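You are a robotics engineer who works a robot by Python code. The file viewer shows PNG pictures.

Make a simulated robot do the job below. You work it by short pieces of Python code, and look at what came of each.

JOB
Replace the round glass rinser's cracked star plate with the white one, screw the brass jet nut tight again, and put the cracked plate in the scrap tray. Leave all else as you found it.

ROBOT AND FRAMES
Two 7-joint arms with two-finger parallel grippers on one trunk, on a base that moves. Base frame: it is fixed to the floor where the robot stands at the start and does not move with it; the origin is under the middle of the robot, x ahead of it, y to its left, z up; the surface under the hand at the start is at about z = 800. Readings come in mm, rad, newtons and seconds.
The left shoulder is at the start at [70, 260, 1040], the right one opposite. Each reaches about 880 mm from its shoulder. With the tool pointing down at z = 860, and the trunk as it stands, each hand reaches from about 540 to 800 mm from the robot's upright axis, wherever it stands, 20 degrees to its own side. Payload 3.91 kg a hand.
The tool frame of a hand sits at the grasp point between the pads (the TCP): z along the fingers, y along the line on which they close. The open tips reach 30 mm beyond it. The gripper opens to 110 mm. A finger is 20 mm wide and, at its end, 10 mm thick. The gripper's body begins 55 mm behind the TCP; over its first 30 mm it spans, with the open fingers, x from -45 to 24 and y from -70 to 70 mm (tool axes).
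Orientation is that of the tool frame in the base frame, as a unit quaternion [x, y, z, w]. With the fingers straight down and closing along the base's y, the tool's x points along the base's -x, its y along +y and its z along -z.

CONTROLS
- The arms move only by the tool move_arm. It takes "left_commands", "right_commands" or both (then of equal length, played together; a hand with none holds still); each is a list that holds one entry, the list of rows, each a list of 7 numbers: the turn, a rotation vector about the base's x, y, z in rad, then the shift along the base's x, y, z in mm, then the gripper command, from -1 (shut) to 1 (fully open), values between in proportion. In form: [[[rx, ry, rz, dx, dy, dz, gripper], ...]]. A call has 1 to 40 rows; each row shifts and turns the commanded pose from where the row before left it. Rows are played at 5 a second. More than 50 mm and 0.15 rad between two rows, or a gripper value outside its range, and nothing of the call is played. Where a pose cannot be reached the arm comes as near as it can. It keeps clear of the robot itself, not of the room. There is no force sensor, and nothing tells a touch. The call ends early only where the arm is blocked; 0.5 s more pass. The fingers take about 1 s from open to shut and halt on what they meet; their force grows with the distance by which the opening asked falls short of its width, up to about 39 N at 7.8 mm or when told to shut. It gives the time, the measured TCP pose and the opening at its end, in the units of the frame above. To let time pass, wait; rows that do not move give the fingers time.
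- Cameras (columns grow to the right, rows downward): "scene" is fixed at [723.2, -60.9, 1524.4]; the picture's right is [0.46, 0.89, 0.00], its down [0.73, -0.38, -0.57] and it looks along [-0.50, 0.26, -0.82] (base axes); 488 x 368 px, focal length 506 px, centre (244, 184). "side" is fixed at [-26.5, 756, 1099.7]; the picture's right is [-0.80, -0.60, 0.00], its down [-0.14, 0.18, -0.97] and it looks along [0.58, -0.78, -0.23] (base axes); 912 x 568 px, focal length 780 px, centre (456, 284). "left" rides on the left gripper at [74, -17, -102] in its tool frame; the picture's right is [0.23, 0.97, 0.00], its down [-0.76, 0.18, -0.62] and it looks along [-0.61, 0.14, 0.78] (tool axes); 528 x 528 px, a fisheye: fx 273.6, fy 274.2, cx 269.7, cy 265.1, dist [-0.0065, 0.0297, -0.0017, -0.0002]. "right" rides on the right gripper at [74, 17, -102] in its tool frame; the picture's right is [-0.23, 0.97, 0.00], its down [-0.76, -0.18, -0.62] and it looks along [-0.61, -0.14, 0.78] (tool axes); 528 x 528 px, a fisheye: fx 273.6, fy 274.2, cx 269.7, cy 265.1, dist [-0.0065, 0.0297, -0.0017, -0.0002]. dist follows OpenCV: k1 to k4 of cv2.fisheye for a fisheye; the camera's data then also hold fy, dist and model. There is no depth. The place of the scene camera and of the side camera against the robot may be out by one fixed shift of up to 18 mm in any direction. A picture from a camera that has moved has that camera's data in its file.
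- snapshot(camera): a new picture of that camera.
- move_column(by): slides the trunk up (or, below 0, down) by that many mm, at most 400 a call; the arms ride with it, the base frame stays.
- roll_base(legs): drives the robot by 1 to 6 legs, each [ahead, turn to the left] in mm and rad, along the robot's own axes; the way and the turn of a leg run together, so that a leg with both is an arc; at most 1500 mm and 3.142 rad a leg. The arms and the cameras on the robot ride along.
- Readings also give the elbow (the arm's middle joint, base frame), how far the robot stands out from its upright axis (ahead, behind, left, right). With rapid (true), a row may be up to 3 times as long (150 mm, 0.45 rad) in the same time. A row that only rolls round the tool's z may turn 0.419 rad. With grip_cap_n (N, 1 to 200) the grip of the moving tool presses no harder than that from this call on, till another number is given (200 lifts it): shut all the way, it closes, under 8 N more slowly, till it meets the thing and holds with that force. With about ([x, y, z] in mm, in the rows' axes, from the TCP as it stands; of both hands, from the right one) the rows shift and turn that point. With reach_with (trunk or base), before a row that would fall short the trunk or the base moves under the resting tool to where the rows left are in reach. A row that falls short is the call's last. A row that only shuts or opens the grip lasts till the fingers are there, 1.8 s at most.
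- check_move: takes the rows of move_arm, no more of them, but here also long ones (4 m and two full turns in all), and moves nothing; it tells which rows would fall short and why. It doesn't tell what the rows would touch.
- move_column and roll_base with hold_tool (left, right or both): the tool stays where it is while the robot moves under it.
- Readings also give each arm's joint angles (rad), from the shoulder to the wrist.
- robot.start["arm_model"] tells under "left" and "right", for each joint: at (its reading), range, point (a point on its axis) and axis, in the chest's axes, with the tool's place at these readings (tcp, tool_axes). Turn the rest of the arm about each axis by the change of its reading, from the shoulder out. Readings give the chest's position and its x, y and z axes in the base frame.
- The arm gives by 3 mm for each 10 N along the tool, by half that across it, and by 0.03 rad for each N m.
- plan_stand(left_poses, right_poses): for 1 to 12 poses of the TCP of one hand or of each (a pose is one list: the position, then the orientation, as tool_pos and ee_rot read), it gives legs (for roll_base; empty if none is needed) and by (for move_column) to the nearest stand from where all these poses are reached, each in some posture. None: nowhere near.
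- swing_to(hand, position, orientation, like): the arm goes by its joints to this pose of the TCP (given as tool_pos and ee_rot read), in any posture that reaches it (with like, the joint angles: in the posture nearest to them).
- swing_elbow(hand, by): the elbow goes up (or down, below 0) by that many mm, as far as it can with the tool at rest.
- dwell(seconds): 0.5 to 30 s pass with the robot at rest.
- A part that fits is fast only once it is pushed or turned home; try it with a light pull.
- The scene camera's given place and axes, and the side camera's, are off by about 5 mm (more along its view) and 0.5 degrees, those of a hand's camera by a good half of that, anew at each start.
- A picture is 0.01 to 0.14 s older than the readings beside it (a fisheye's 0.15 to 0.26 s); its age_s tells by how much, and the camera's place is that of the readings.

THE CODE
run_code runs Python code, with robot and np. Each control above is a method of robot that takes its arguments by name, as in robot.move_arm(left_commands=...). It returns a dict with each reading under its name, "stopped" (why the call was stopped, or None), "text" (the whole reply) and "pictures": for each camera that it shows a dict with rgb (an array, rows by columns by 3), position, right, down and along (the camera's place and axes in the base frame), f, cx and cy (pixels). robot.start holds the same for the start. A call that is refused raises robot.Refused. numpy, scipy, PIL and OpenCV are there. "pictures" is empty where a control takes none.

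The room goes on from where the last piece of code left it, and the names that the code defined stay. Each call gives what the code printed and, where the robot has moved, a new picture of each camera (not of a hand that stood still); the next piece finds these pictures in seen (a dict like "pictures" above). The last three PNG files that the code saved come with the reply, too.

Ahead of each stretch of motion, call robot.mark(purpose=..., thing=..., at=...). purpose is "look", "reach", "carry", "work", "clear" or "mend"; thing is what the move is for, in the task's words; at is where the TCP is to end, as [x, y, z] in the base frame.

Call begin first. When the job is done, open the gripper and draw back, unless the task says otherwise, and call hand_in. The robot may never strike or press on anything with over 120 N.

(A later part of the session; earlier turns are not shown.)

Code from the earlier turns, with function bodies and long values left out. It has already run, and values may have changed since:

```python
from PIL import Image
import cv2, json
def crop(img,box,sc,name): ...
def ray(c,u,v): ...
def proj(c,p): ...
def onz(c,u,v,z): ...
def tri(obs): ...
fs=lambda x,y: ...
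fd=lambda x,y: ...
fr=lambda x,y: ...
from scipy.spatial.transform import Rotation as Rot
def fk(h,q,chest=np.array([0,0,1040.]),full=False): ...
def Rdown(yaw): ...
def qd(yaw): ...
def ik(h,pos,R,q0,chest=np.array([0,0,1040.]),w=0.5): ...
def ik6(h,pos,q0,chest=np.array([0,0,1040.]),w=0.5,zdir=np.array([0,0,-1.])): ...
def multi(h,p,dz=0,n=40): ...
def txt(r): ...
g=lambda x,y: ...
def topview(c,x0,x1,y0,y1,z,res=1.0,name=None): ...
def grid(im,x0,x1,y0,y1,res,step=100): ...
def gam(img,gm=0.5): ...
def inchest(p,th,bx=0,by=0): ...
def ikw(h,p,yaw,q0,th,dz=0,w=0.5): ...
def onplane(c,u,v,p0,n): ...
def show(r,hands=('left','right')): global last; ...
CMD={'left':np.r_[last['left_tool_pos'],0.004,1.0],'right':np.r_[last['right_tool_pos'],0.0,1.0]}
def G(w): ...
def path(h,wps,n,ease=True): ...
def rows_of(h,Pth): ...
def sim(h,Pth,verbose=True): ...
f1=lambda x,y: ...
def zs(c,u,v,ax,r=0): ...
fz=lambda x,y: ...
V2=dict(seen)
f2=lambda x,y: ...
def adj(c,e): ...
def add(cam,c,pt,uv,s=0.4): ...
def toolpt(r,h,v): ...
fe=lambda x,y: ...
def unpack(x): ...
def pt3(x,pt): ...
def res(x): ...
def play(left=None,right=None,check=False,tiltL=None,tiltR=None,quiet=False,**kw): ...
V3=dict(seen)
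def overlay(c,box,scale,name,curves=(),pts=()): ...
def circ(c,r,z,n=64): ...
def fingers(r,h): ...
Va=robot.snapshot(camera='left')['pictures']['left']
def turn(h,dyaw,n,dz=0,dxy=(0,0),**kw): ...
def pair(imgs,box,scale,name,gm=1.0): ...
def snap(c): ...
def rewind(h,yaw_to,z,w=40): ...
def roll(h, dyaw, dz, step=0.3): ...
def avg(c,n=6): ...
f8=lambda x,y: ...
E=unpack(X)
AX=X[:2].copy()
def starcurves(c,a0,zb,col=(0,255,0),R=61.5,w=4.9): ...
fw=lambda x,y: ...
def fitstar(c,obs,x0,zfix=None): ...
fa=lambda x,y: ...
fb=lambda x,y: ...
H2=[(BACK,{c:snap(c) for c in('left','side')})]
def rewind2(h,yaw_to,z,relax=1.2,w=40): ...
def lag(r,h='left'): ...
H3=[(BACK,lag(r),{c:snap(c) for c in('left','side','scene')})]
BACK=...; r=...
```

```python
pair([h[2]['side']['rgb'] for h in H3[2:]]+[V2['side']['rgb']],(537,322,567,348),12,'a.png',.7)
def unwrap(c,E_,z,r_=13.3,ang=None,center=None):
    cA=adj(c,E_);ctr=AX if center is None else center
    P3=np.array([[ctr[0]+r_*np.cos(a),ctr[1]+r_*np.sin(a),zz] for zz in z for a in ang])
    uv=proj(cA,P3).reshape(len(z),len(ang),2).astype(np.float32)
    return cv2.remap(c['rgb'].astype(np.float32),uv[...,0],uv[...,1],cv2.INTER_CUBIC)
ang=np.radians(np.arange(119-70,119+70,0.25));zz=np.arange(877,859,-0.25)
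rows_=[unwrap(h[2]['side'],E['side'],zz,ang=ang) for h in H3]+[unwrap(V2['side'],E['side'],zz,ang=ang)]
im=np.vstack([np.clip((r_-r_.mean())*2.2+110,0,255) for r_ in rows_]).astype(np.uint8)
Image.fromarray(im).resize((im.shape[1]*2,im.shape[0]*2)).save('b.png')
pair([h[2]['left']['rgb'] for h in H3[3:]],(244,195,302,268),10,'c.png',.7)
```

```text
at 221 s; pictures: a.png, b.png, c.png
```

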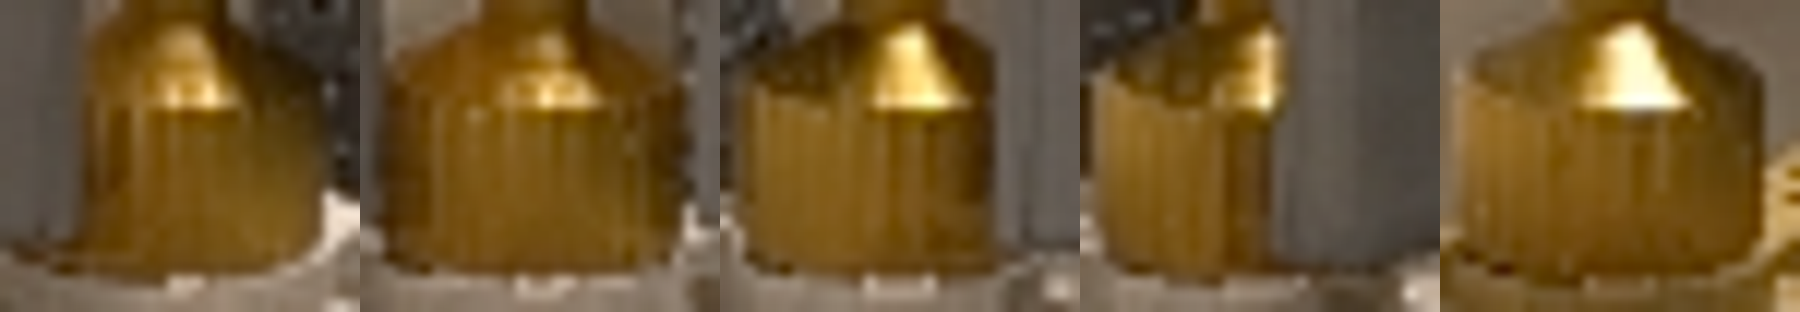

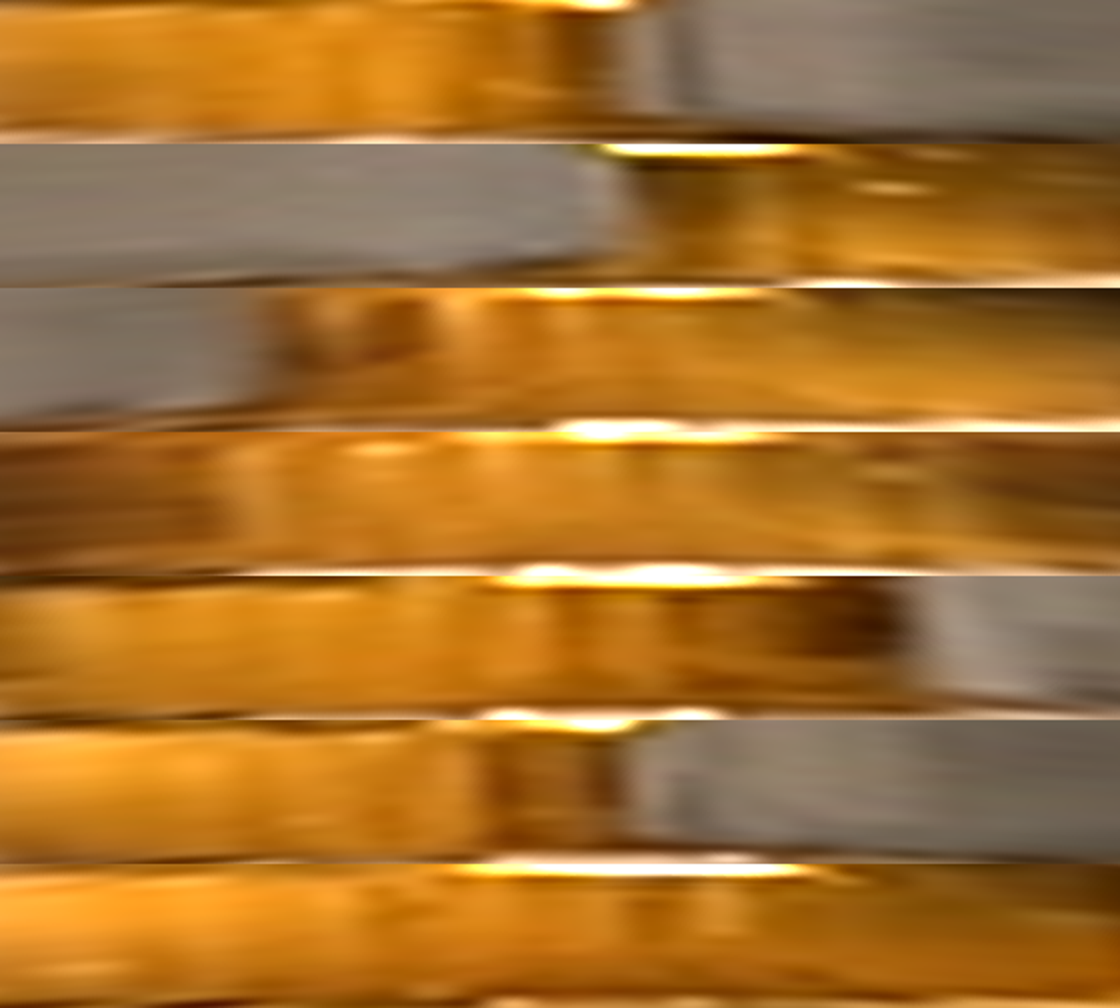

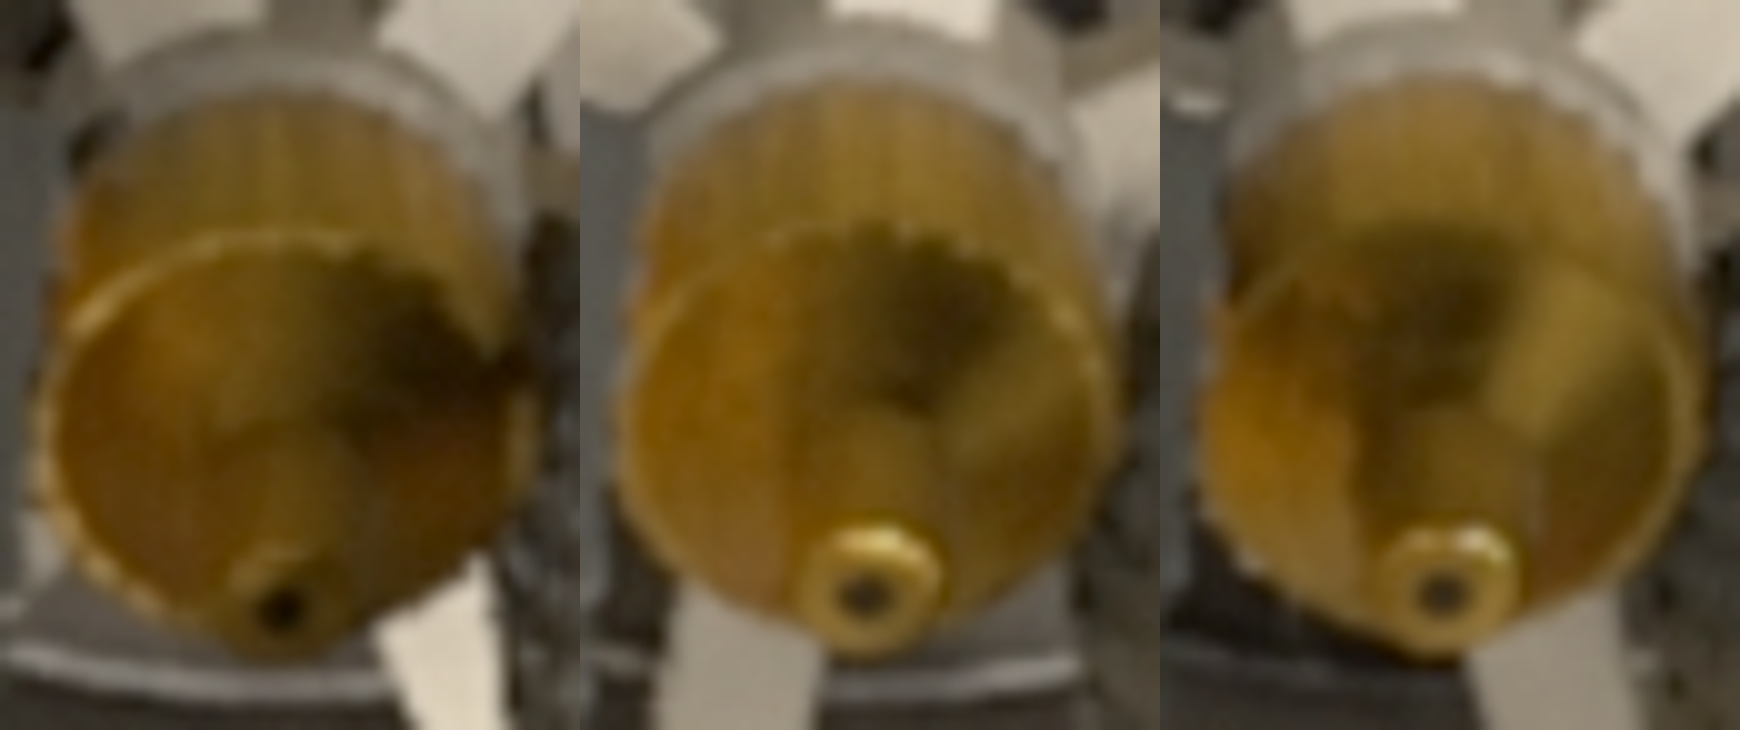

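```python
from scipy.ndimage import gaussian_filter, gaussian_filter1d
def tiphole(img):
    gimg=gaussian_filter(img.astype(float).sum(2),0.8);sub=gimg[247:262,267:278]
    j,i=np.unravel_index(np.argmin(sub),sub.shape);j+=247;i+=267
    f=lambda a,b,c:0.5*(a-c)/(a-2*b+c)
    return i+f(gimg[j,i-1],gimg[j,i],gimg[j,i+1]),j+f(gimg[j-1,i],gimg[j,i],gimg[j+1,i])
def strips(c,ztip=889.6):
    cA=adj(c,E['left']);u,v=tiphole(c['rgb']);ctr=onz(cA,u,v,ztip)
    a0=np.arctan2(*(cA['position']-ctr)[[1,0]])
    rel=np.radians(np.arange(-60,60,0.25));zz=np.arange(879,856.5,-0.25)
    im=unwrap(c,E['left'],zz,13.3,a0+rel,ctr[:2])
    return im,a0,rel,(u,v)
out=[];SP=[]
for h in H3:
    im,a0,rel,uv=strips(h[2]['left']);gr=im[...,1]+im[...,0]
    hp=gr-gaussian_filter1d(gr,30,axis=1);out.append(np.clip(hp*8+128,0,255));SP.append((hp,a0,rel))
    print(round(h[0],2),np.round(uv,2),round(np.degrees(a0),1))
im=np.vstack(out).astype(np.uint8);Image.fromarray(im).resize((im.shape[1]*2,im.shape[0]*2)).save('a.png')
Ns=np.arange(16,44)
pw=[sum((np.abs((hp*np.hanning(len(rel)))@np.exp(-1j*N*rel))**2).sum() for hp,a0,rel in SP) for N in Ns]
print(dict(zip(Ns.tolist(),np.round(np.array(pw)/max(pw),2).tolist())))
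```

```text
22.6 [271.71 255.94] 84.5
23.8 [271.83 255.94] 15.7
24.4 [272.   255.79] -18.5
24.85 [271.9  255.58] -44.5
25.3 [272.28 254.28] -69.7
25.75 [266.22 260.74] -97.8
{16: 0.46, 17: 0.43, 18: 0.42, 19: 0.47, 20: 0.59, 21: 0.75, 22: 0.9, 23: 0.99, 24: 1.0, 25: 0.94, 26: 0.83, 27: 0.67, 28: 0.5, 29: 0.33, 30: 0.21, 31: 0.14, 32: 0.11, 33: 0.09, 34: 0.08, 35: 0.07, 36: 0.06, 37: 0.05, 38: 0.05, 39: 0.04, 40: 0.04, 41: 0.03, 42: 0.03, 43: 0.03}
at 221 s; pictures: a.png
```

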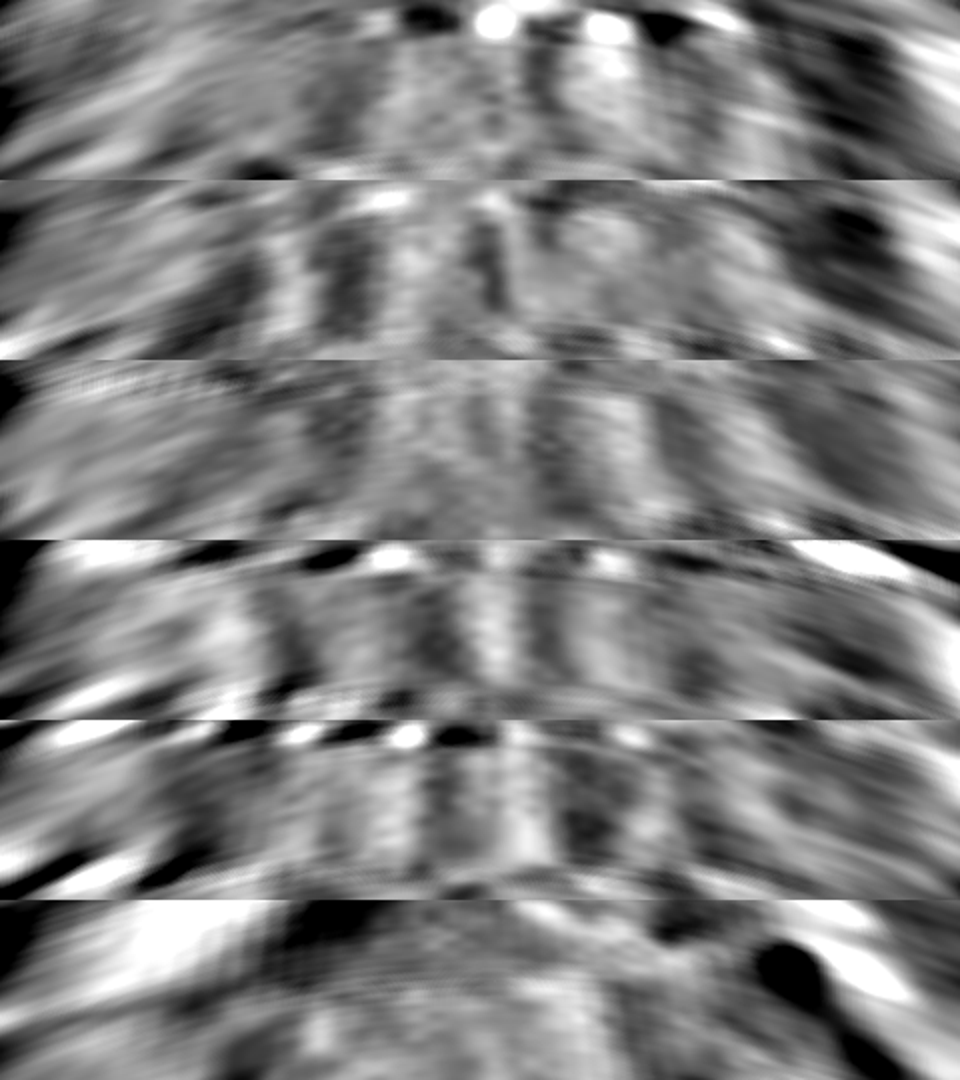

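```python
def strips2(c,uv,ztip=889.6):
    cA=adj(c,E['left']);ctr=onz(cA,*uv,ztip)
    a0=np.arctan2(*(cA['position']-ctr)[[1,0]])
    rel=np.radians(np.arange(-60,60,0.25));zz=np.arange(881,855,-0.25)
    return unwrap(c,E['left'],zz,13.3,a0+rel,ctr[:2]),a0,rel,zz
cur=avg('left',8)
items=[(H3[0][2]['left'],(271.7,255.9)),(H3[3][2]['left'],(271.9,255.6)),(H3[4][2]['left'],(272.2,254.2)),(cur,(271.7,254.0))]
out=[]
for c_,uv in items:
    im,a0,rel,zz=strips2(c_,uv)
    gr=im[...,1]+im[...,0];hp=gr-gaussian_filter1d(gr,24,axis=1)
    bl=im[...,2]-gaussian_filter1d(im[...,2],24,axis=1)
    out.append(np.hstack([np.clip(hp*10+128,0,255),np.clip(bl*14+128,0,255)]))
    W=np.hanning(len(rel))**2
    top=(hp[(zz<878.5)&(zz>875.5)].mean(0)*W)@np.exp(-1j*25*rel)
    bot=(bl[(zz<861.5)&(zz>857.5)].mean(0)*W)@np.exp(-1j*25*rel)
    ph=lambda z:(-np.degrees(np.angle(z))/25)
    print('cam az %.1f'%np.degrees(a0),'top rel %.1f world %.1f amp %.0f'%(ph(top),(ph(top)+np.degrees(a0))%15,abs(top)),'| bottom rel %.1f world %.1f amp %.0f'%(ph(bot),(ph(bot)+np.degrees(a0))%15,abs(bot)))
im=np.vstack(out).astype(np.uint8);Image.fromarray(im).resize((int(im.shape[1]*1.6),im.shape[0]*2)).save('a.png')
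crop(gam(cur['rgb'],.8),(240,190,306,270),14,'b.png')
```

```text
cam az 84.5 top rel 1.4 world 10.8 amp 966 | bottom rel -3.9 world 5.5 amp 82
cam az -44.5 top rel 3.0 world 3.5 amp 869 | bottom rel -3.6 world 11.9 amp 171
cam az -69.7 top rel 5.0 world 10.3 amp 1010 | bottom rel -0.3 world 4.9 amp 191
cam az -95.9 top rel -0.1 world 8.9 amp 45 | bottom rel -0.1 world 9.0 amp 469
at 221 s; pictures: a.png, b.png
```

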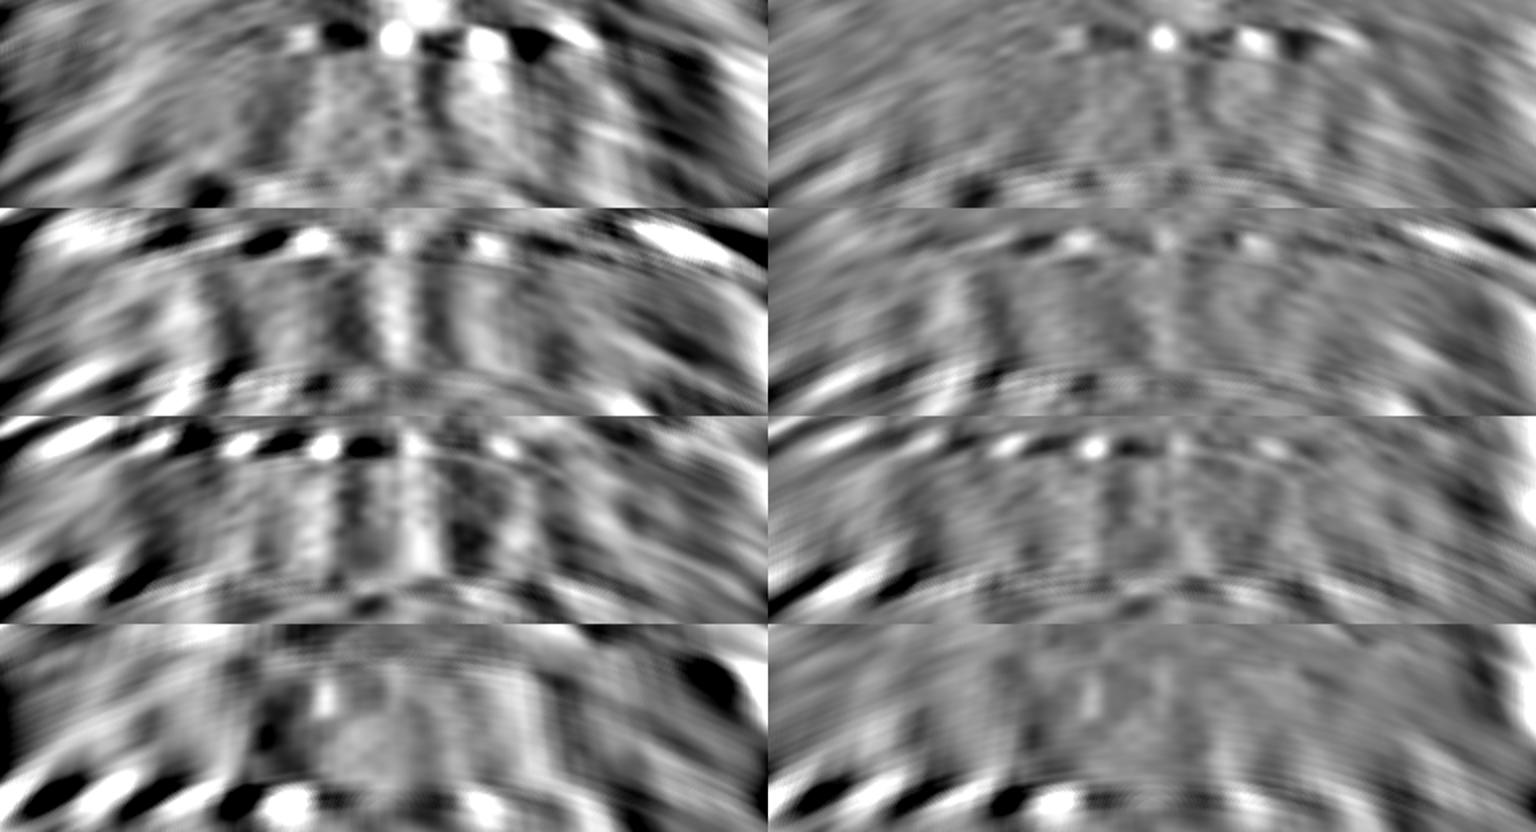

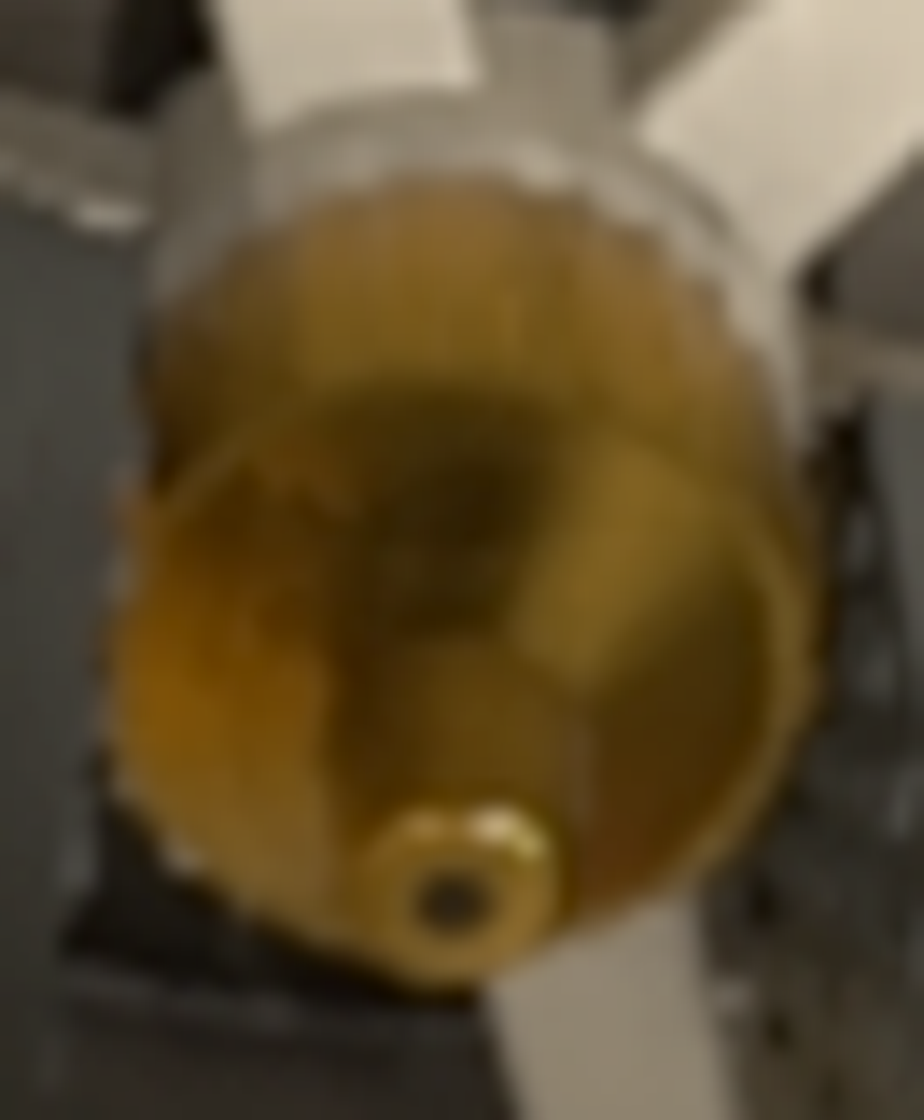

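```python
sb=avg('side',4)
r=turn('left',-0.131,2,grip_cap_n=200);BACK+=0.131
cur2=avg('left',8);sa=avg('side',4)
pair([cur['rgb'],cur2['rgb']],(240,190,306,270),13,'a.png',.8)
pair([sb['rgb'],sa['rgb']],(533,310,571,350),20,'b.png',.7)
def report(c_,uv):
    im,a0,rel,zz=strips2(c_,uv)
    gr=im[...,1]+im[...,0];hp=gr-gaussian_filter1d(gr,24,axis=1)
    bl=im[...,2]-gaussian_filter1d(im[...,2],24,axis=1)
    W=np.hanning(len(rel))
    top=(hp[(zz<878.5)&(zz>875.5)].mean(0)*W)@np.exp(-1j*25*rel)
    bot=(bl[(zz<861.5)&(zz>856.5)].mean(0)*W)@np.exp(-1j*25*rel)
    ph=lambda z:(-np.degrees(np.angle(z))/25)
    print('cam az %.1f'%np.degrees(a0),'top rel %.1f world %.1f amp %.0f'%(ph(top),(ph(top)+np.degrees(a0))%15,abs(top)),'| bottom rel %.1f world %.1f amp %.0f'%(ph(bot),(ph(bot)+np.degrees(a0))%15,abs(bot)))
    return np.hstack([np.clip(hp*10+128,0,255),np.clip(bl*14+128,0,255)])
def tiphole2(img):
    gimg=gaussian_filter(img.astype(float).sum(2),0.7);sub=gimg[251:258,269:276]
    j,i=np.unravel_index(np.argmin(sub),sub.shape);j+=251;i+=269
    f=lambda a,b,c:0.5*(a-c)/(a-2*b+c)
    return i+f(gimg[j,i-1],gimg[j,i],gimg[j,i+1]),j+f(gimg[j-1,i],gimg[j,i],gimg[j+1,i])
print(tiphole2(cur['rgb']),tiphole2(cur2['rgb']))
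im=np.vstack([report(c_,tiphole2(c_['rgb'])) for c_ in (cur,cur2)]).astype(np.uint8);Image.fromarray(im).resize((int(im.shape[1]*1.6),im.shape[0]*2)).save('c.png')
```

```text
stopped: None t 222.2
left [367.2  44.3 893.5] yaw 1.107 tilt [-0.0051, -0.0032] w 26.4 [ 2.34 -0.27 -1.98  1.88 -0.74  0.53 -1.74]
  meas-cmd left [-1.6  -0.15  1.53] dyaw 0.005
(np.float64(271.7190600940567), np.float64(253.91877704074898)) (np.float64(272.08131417409595), np.float64(253.697082357365))
cam az -95.9 top rel 0.0 world 9.1 amp 90 | bottom rel -0.0 world 9.0 amp 563
cam az -102.8 top rel 3.0 world 5.2 amp 255 | bottom rel 0.7 world 2.9 amp 416
at 222 s; pictures: scene, left, side, a.png, b.png, c.png
```

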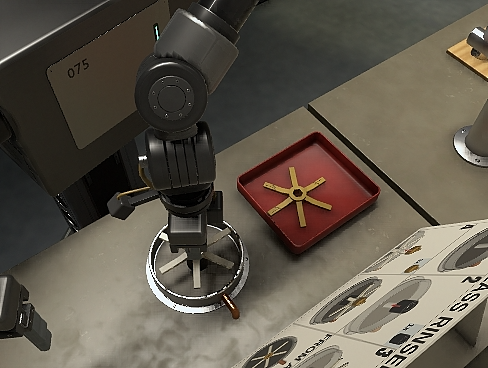

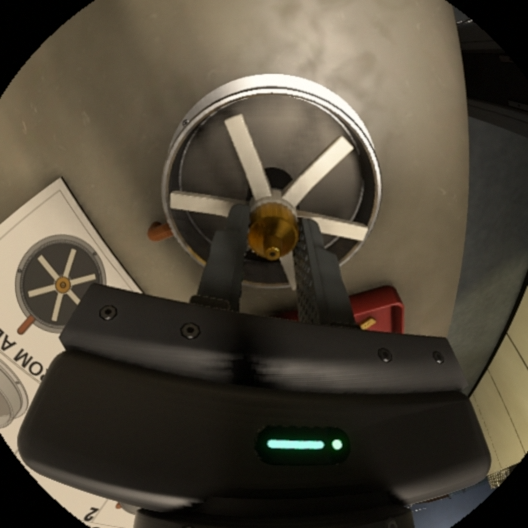

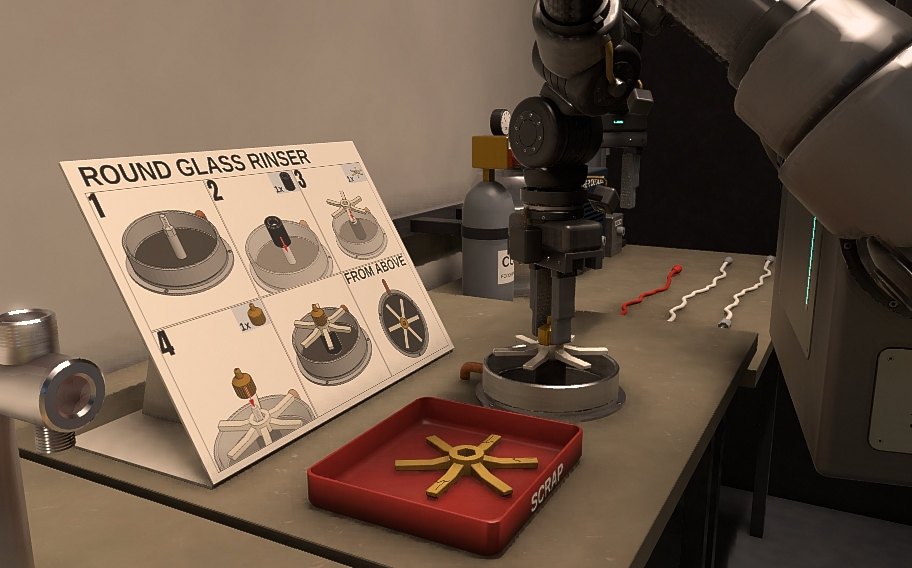

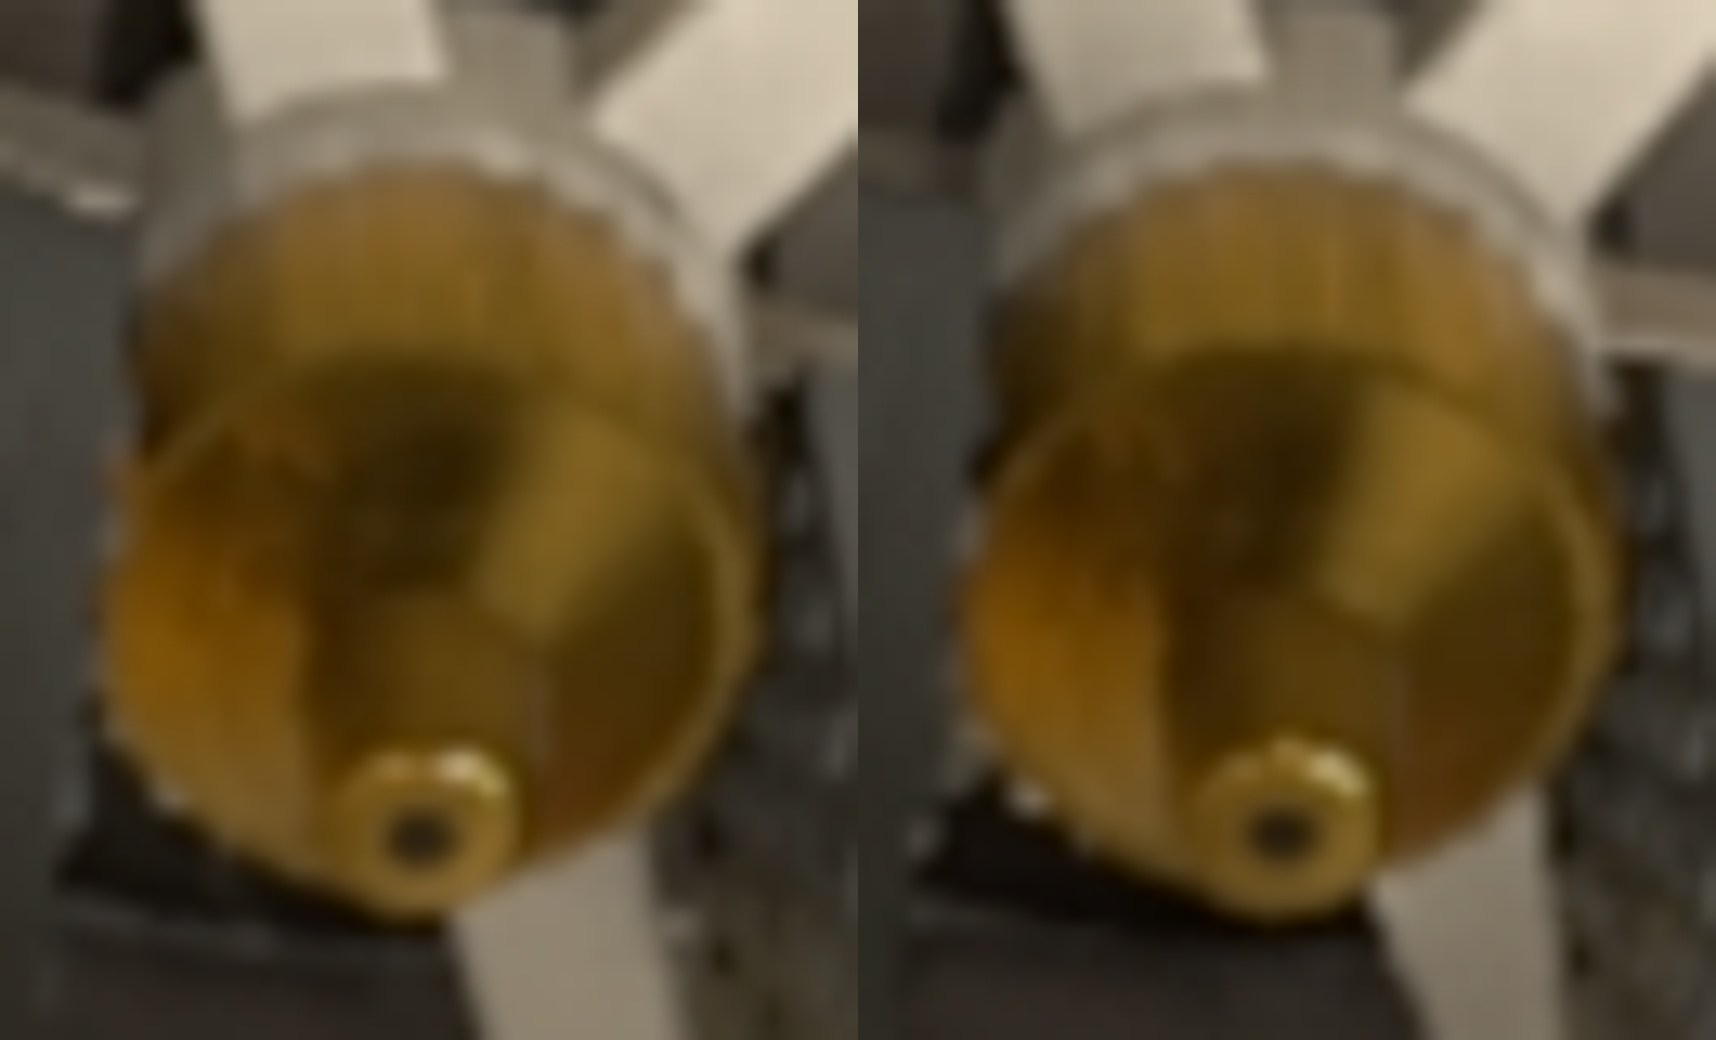

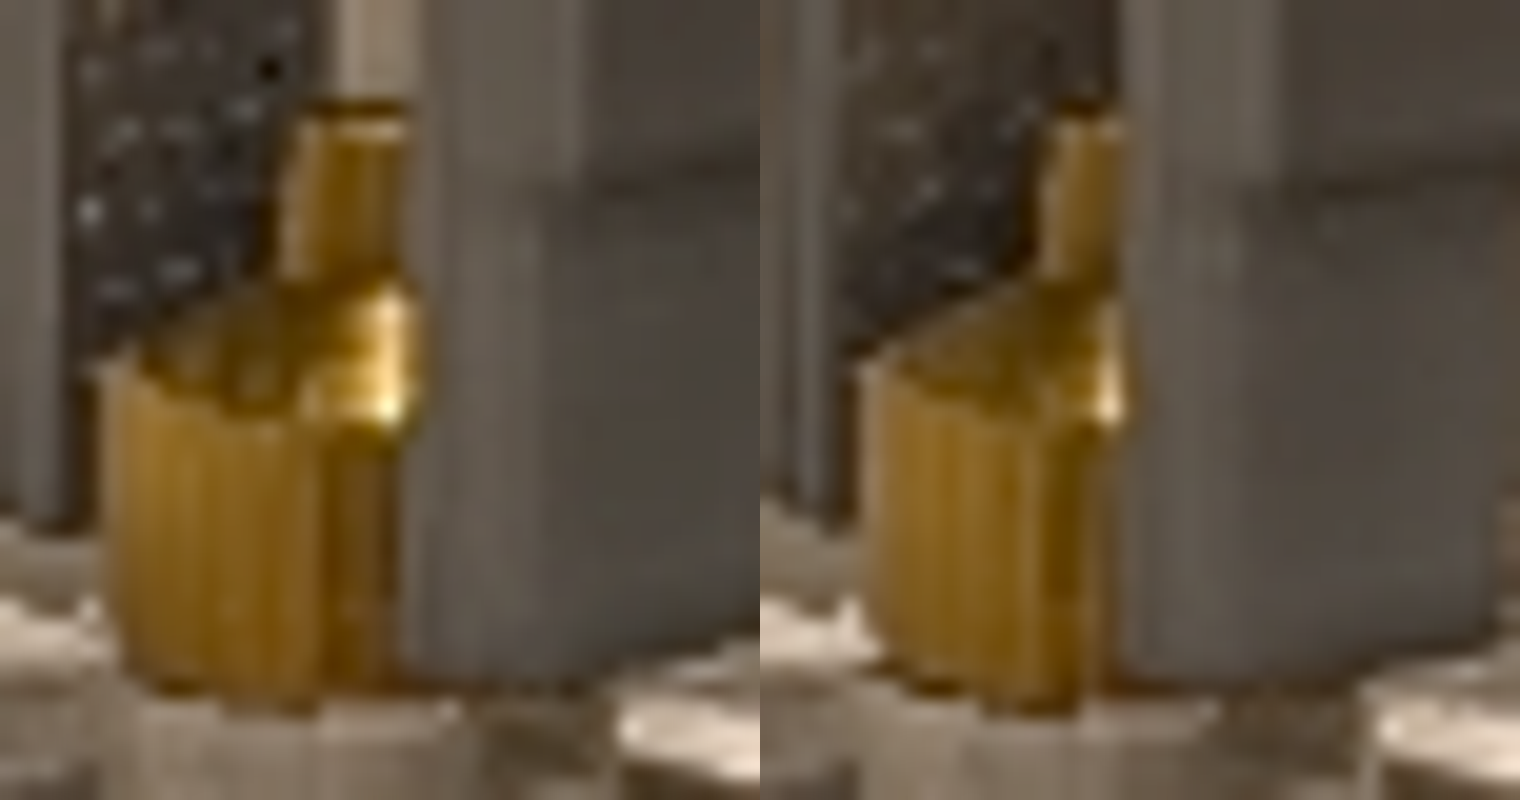

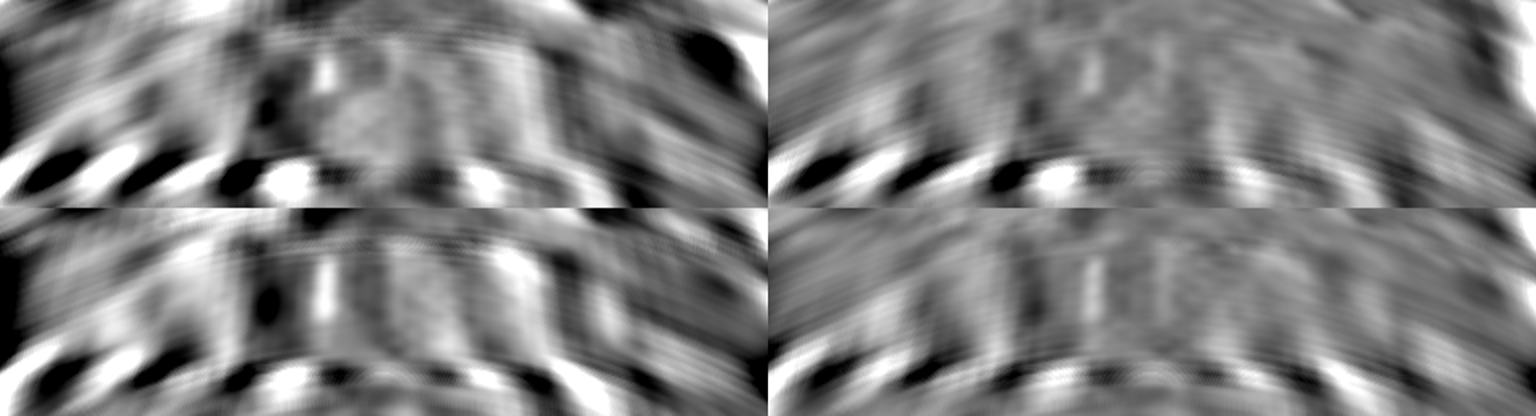

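```python
def polar(c,z,rs,ctr):
    cA=adj(c,E['left']);ang=np.radians(np.arange(0,360,0.1))
    P3=np.stack([ctr[0]+np.outer(rs,np.cos(ang)),ctr[1]+np.outer(rs,np.sin(ang)),np.full((len(rs),len(ang)),z)],-1)
    uv=proj(cA,P3.reshape(-1,3)).reshape(len(rs),len(ang),2).astype(np.float32)
    im=cv2.remap(c['rgb'].astype(np.float32),uv[...,0],uv[...,1],cv2.INTER_LINEAR)
    u,v=uv[...,0],uv[...,1]
    ok=(v<280)&(np.hypot(u-269.7,v-265)<275)&(v>2)&(u>2)&(u<525)&~((v>195)&(u>190)&(u<358))
    return im,ok
def camyaw(c):
    # yaw of the tool from the camera's reported axes
    B=np.array([c['right'],c['down'],c['along']]).T
    Bt=np.array([[0.2264,0.974,0.0013],[-0.7613,0.1777,-0.6236],[-0.6077,0.1401,0.7817]]).T
    R=B@np.linalg.inv(Bt);return np.arctan2(-R[1,0],-R[0,0])
steps=[(h[0],h[2]['left']) for h in H3[:-1]]+[(25.75,cur),(25.881,cur2)]
for b,c_ in steps:
    cA=adj(c_,E['left']);ctr=onz(cA,*tiphole2(c_['rgb']),889.6)[:2]
    im,ok=polar(c_,851.3,np.arange(42,58,1.),ctr)
    prof=(im[...,2]*ok).sum(0)/np.maximum(ok.sum(0),1);okc=ok.all(0)
    cs=[]
    for k in range(6):
        i0=int(round((-21.8+60*k)%360*10));idx=(np.arange(-130,131)+i0)%3600
        if okc[idx].all():
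            p=prof[idx];w=np.clip(p-(p.max()+np.median(np.r_[p[:30],p[-30:]]))/2,0,None)>0
            cs.append(round((np.arange(-130,131)[w].mean()+i0)/10-60*k,1)%360-360)
    # pipe
    im2,ok2=polar(c_,815,np.arange(84,98,1.),ctr)
    red=(im2[...,0]-im2[...,1]).mean(0);idx=np.arange(-100,260)%3600
    pa=np.nan
    if ok2[:,idx].all():
        p=red[idx];w=np.clip(p-(p.max()+np.median(p))/2,0,None);pa=(w*np.arange(-100,260)).sum()/w.sum()/10
    cmdyaw=-1.9-(b-22.6)
    print(round(b,2),'read lag %.4f'%((camyaw(c_)-cmdyaw+np.pi)%(2*np.pi)-np.pi),'star',np.round(cs,1),'pipe %.2f'%pa)
pair([H3[0][2]['scene']['rgb'],H3[3][2]['scene']['rgb'],snap('scene')['rgb']],(140,205,255,325),5,'a.png')
```

```text
22.6 read lag -0.0009 star [-20. -22.] pipe 8.65
23.8 read lag -0.0025 star [-23.4 -20.3] pipe 6.19
24.4 read lag -0.0034 star [-22.2] pipe 8.36
24.85 read lag -0.0055 star [-23.4 -22.6] pipe 7.98
25.3 read lag -0.0017 star [-22.6 -21.6] pipe 9.30
25.75 read lag 0.0004 star [-23.  -23.2] pipe 8.00
25.88 read lag 0.0050 star [-24.3 -24.4] pipe nan
at 222 s; pictures: a.png
```

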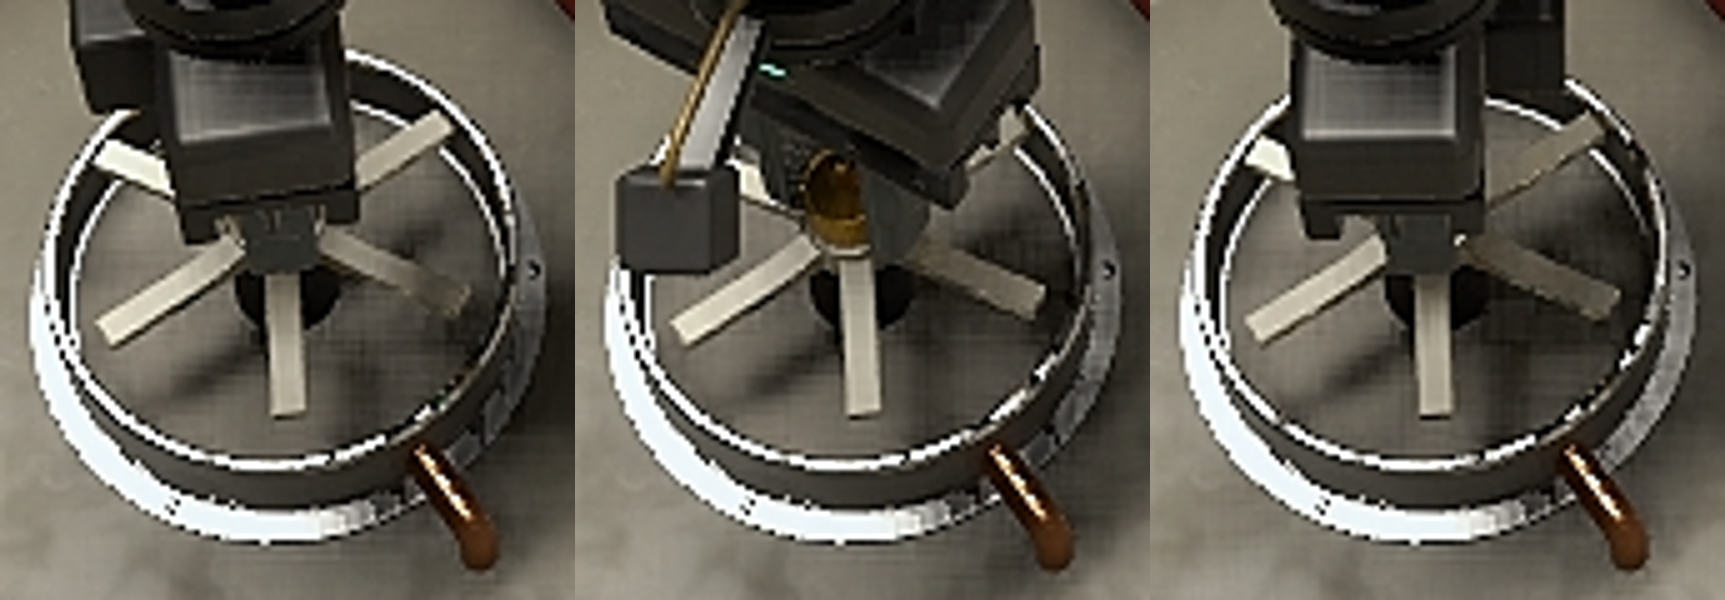

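```python
r=turn('left',-0.39,4);BACK+=0.39
cur3=avg('left',8);sa3=avg('side',4)
pair([cur2['rgb'],cur3['rgb']],(240,190,306,270),13,'a.png',.8)
print(tiphole2(cur3['rgb']),'read lag %.4f'%((camyaw(cur3)-CMD['left'][3]+np.pi)%(2*np.pi)-np.pi))
im=np.vstack([report(c_,tiphole2(c_['rgb'])) for c_ in (cur2,cur3)]).astype(np.uint8);Image.fromarray(im).resize((int(im.shape[1]*1.6),im.shape[0]*2)).save('c.png')
```

```text
stopped: None t 223.8
left [367.4  44.5 893.4] yaw 0.715 tilt [-0.0026, 0.0012] w 26.4 [ 2.38 -0.28 -2.01  1.89 -0.69  0.54 -2.11]
  meas-cmd left [-1.4   0.05  1.43] dyaw 0.003
(np.float64(272.17072113474296), np.float64(253.514960028289)) read lag 0.0038
cam az -102.8 top rel 3.0 world 5.2 amp 255 | bottom rel 0.7 world 2.9 amp 416
cam az -125.5 top rel -6.0 world 3.5 amp 277 | bottom rel 4.5 world 14.0 amp 152
at 224 s; pictures: scene, left, side, a.png, c.png
```

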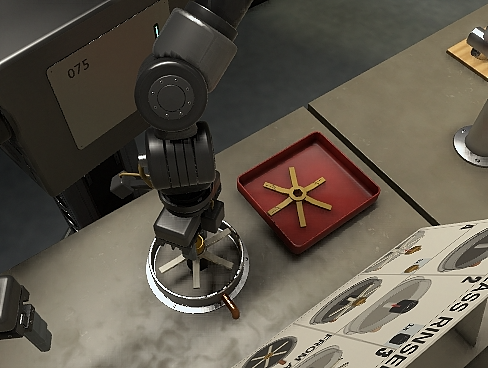

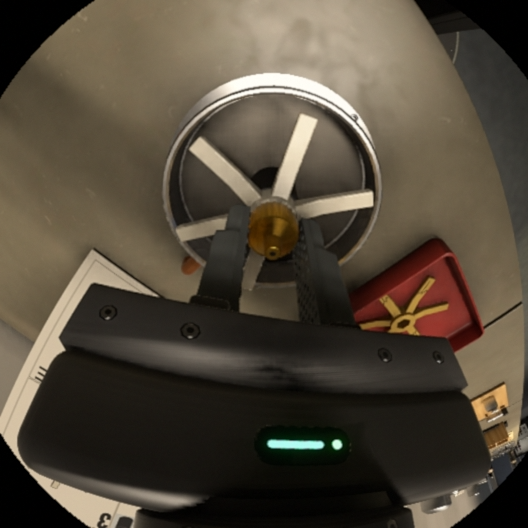

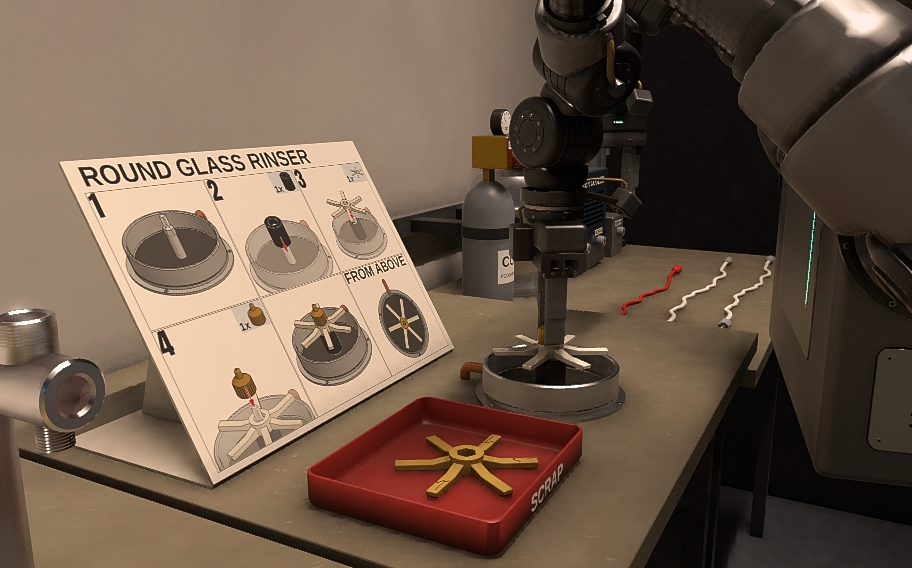

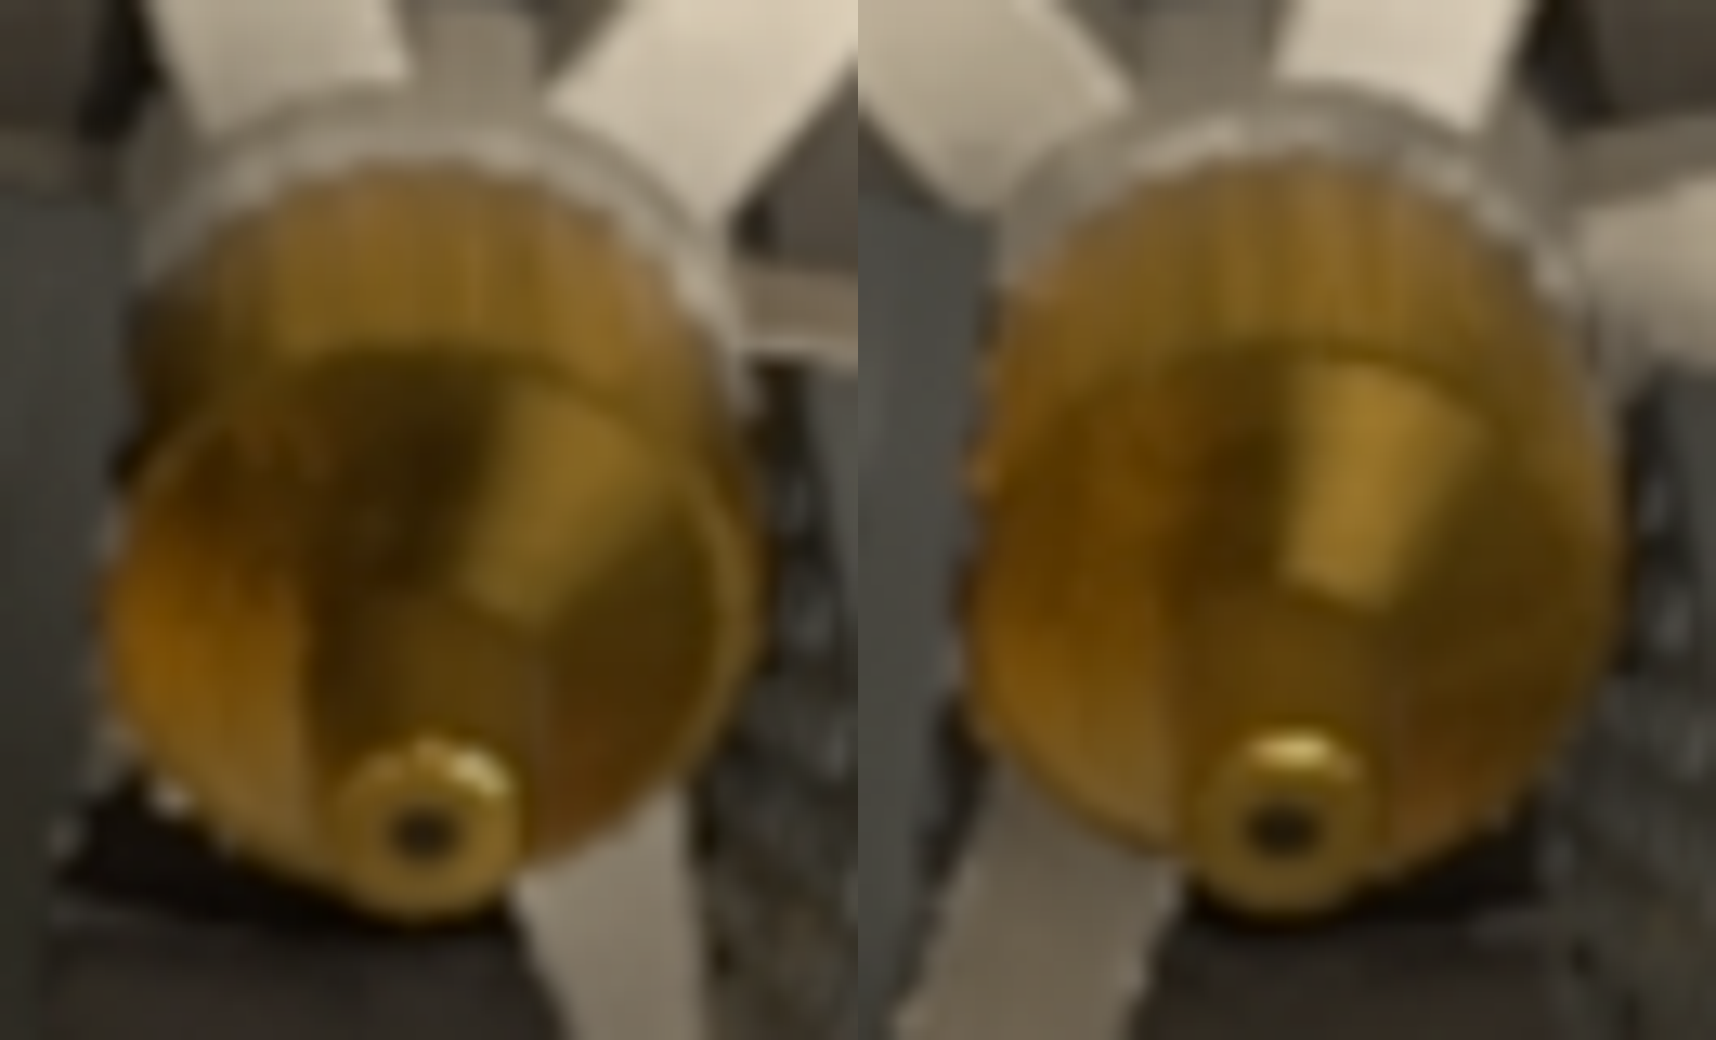

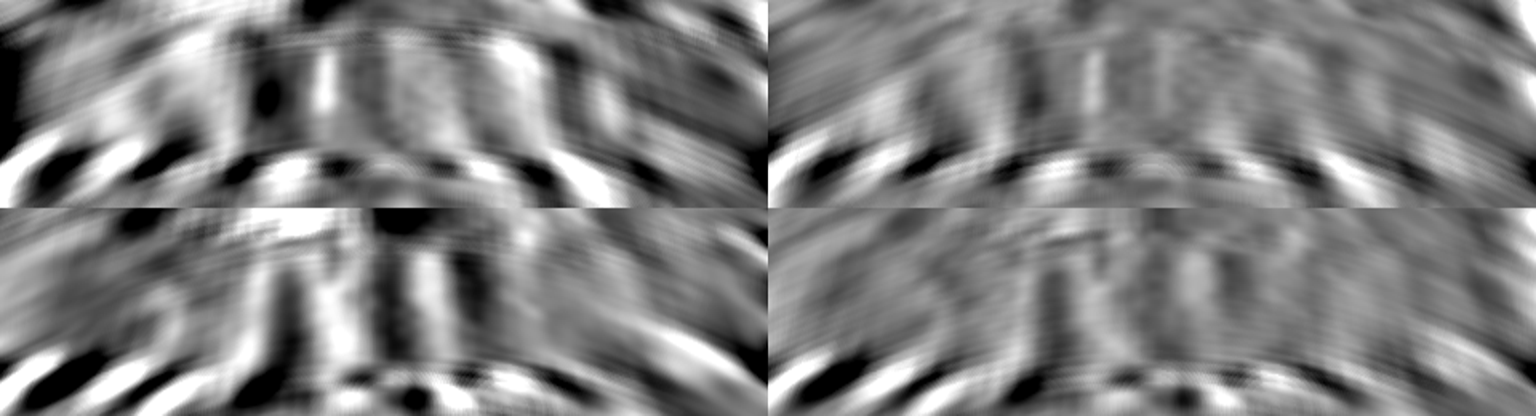

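```python
import matplotlib
```

```text
Traceback (most recent call last):
  File "code58", line 2, in <module>
    import matplotlib
ModuleNotFoundError: No module named 'matplotlib'
at 224 s; pictures: none, as the robot has not moved
```

```python
def edgephase(c,N=24):
    cA=adj(c,E['left']);uv=tiphole2(c['rgb']);ctr=onz(cA,*uv,889.6)
    # work in the camera's own azimuth so that reading noise drops out
    a0=np.arctan2(*(cA['position']-ctr)[[1,0]])
    rel=np.radians(np.arange(-62,62,0.5));rs=np.arange(10.5,16.5,0.05)
    P3=np.stack([ctr[0]+np.outer(rs,np.cos(a0+rel)),ctr[1]+np.outer(rs,np.sin(a0+rel)),np.full((len(rs),len(rel)),860.5)],-1)
    q=proj(cA,P3.reshape(-1,3)).reshape(len(rs),len(rel),2).astype(np.float32)
    im=cv2.remap(c['rgb'].astype(np.float32),q[...,0],q[...,1],cv2.INTER_CUBIC)
    lum=im[...,2]
    sig=lum[(rs>12.2)&(rs<14.6)].mean(0)
    hp=sig-gaussian_filter1d(sig,12,mode='nearest')
    z=(hp*np.hanning(len(rel))**.5)@np.exp(-1j*N*rel)
    ph=(-np.degrees(np.angle(z))/N)%15
    return ph,abs(z),np.degrees(a0),im,hp
allsteps=steps+[(26.27,cur3)]
o=[]
for b,c_ in allsteps:
    ph,am,a0,im,hp=edgephase(c_)
    print(round(b,2),'in hand %.1f'%ph,'world %.1f'%((ph+a0)%15),'amp %.0f'%am)
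    bl=im[...,2];bl=bl-gaussian_filter1d(bl,12,axis=1,mode='nearest')
    o.append(cv2.resize(np.clip(bl*12+128,0,255),(1240,110)))
Image.fromarray(np.vstack(o).astype(np.uint8)).save('a.png')
```

```text
22.6 in hand 12.9 world 7.4 amp 34
23.8 in hand 4.4 world 5.1 amp 119
24.4 in hand 0.3 world 11.8 amp 36
24.85 in hand 13.3 world 13.8 amp 134
25.3 in hand 14.3 world 4.6 amp 176
25.75 in hand 0.9 world 10.0 amp 331
25.88 in hand 0.9 world 3.1 amp 328
26.27 in hand 4.6 world 14.0 amp 262
at 224 s; pictures: a.png
```

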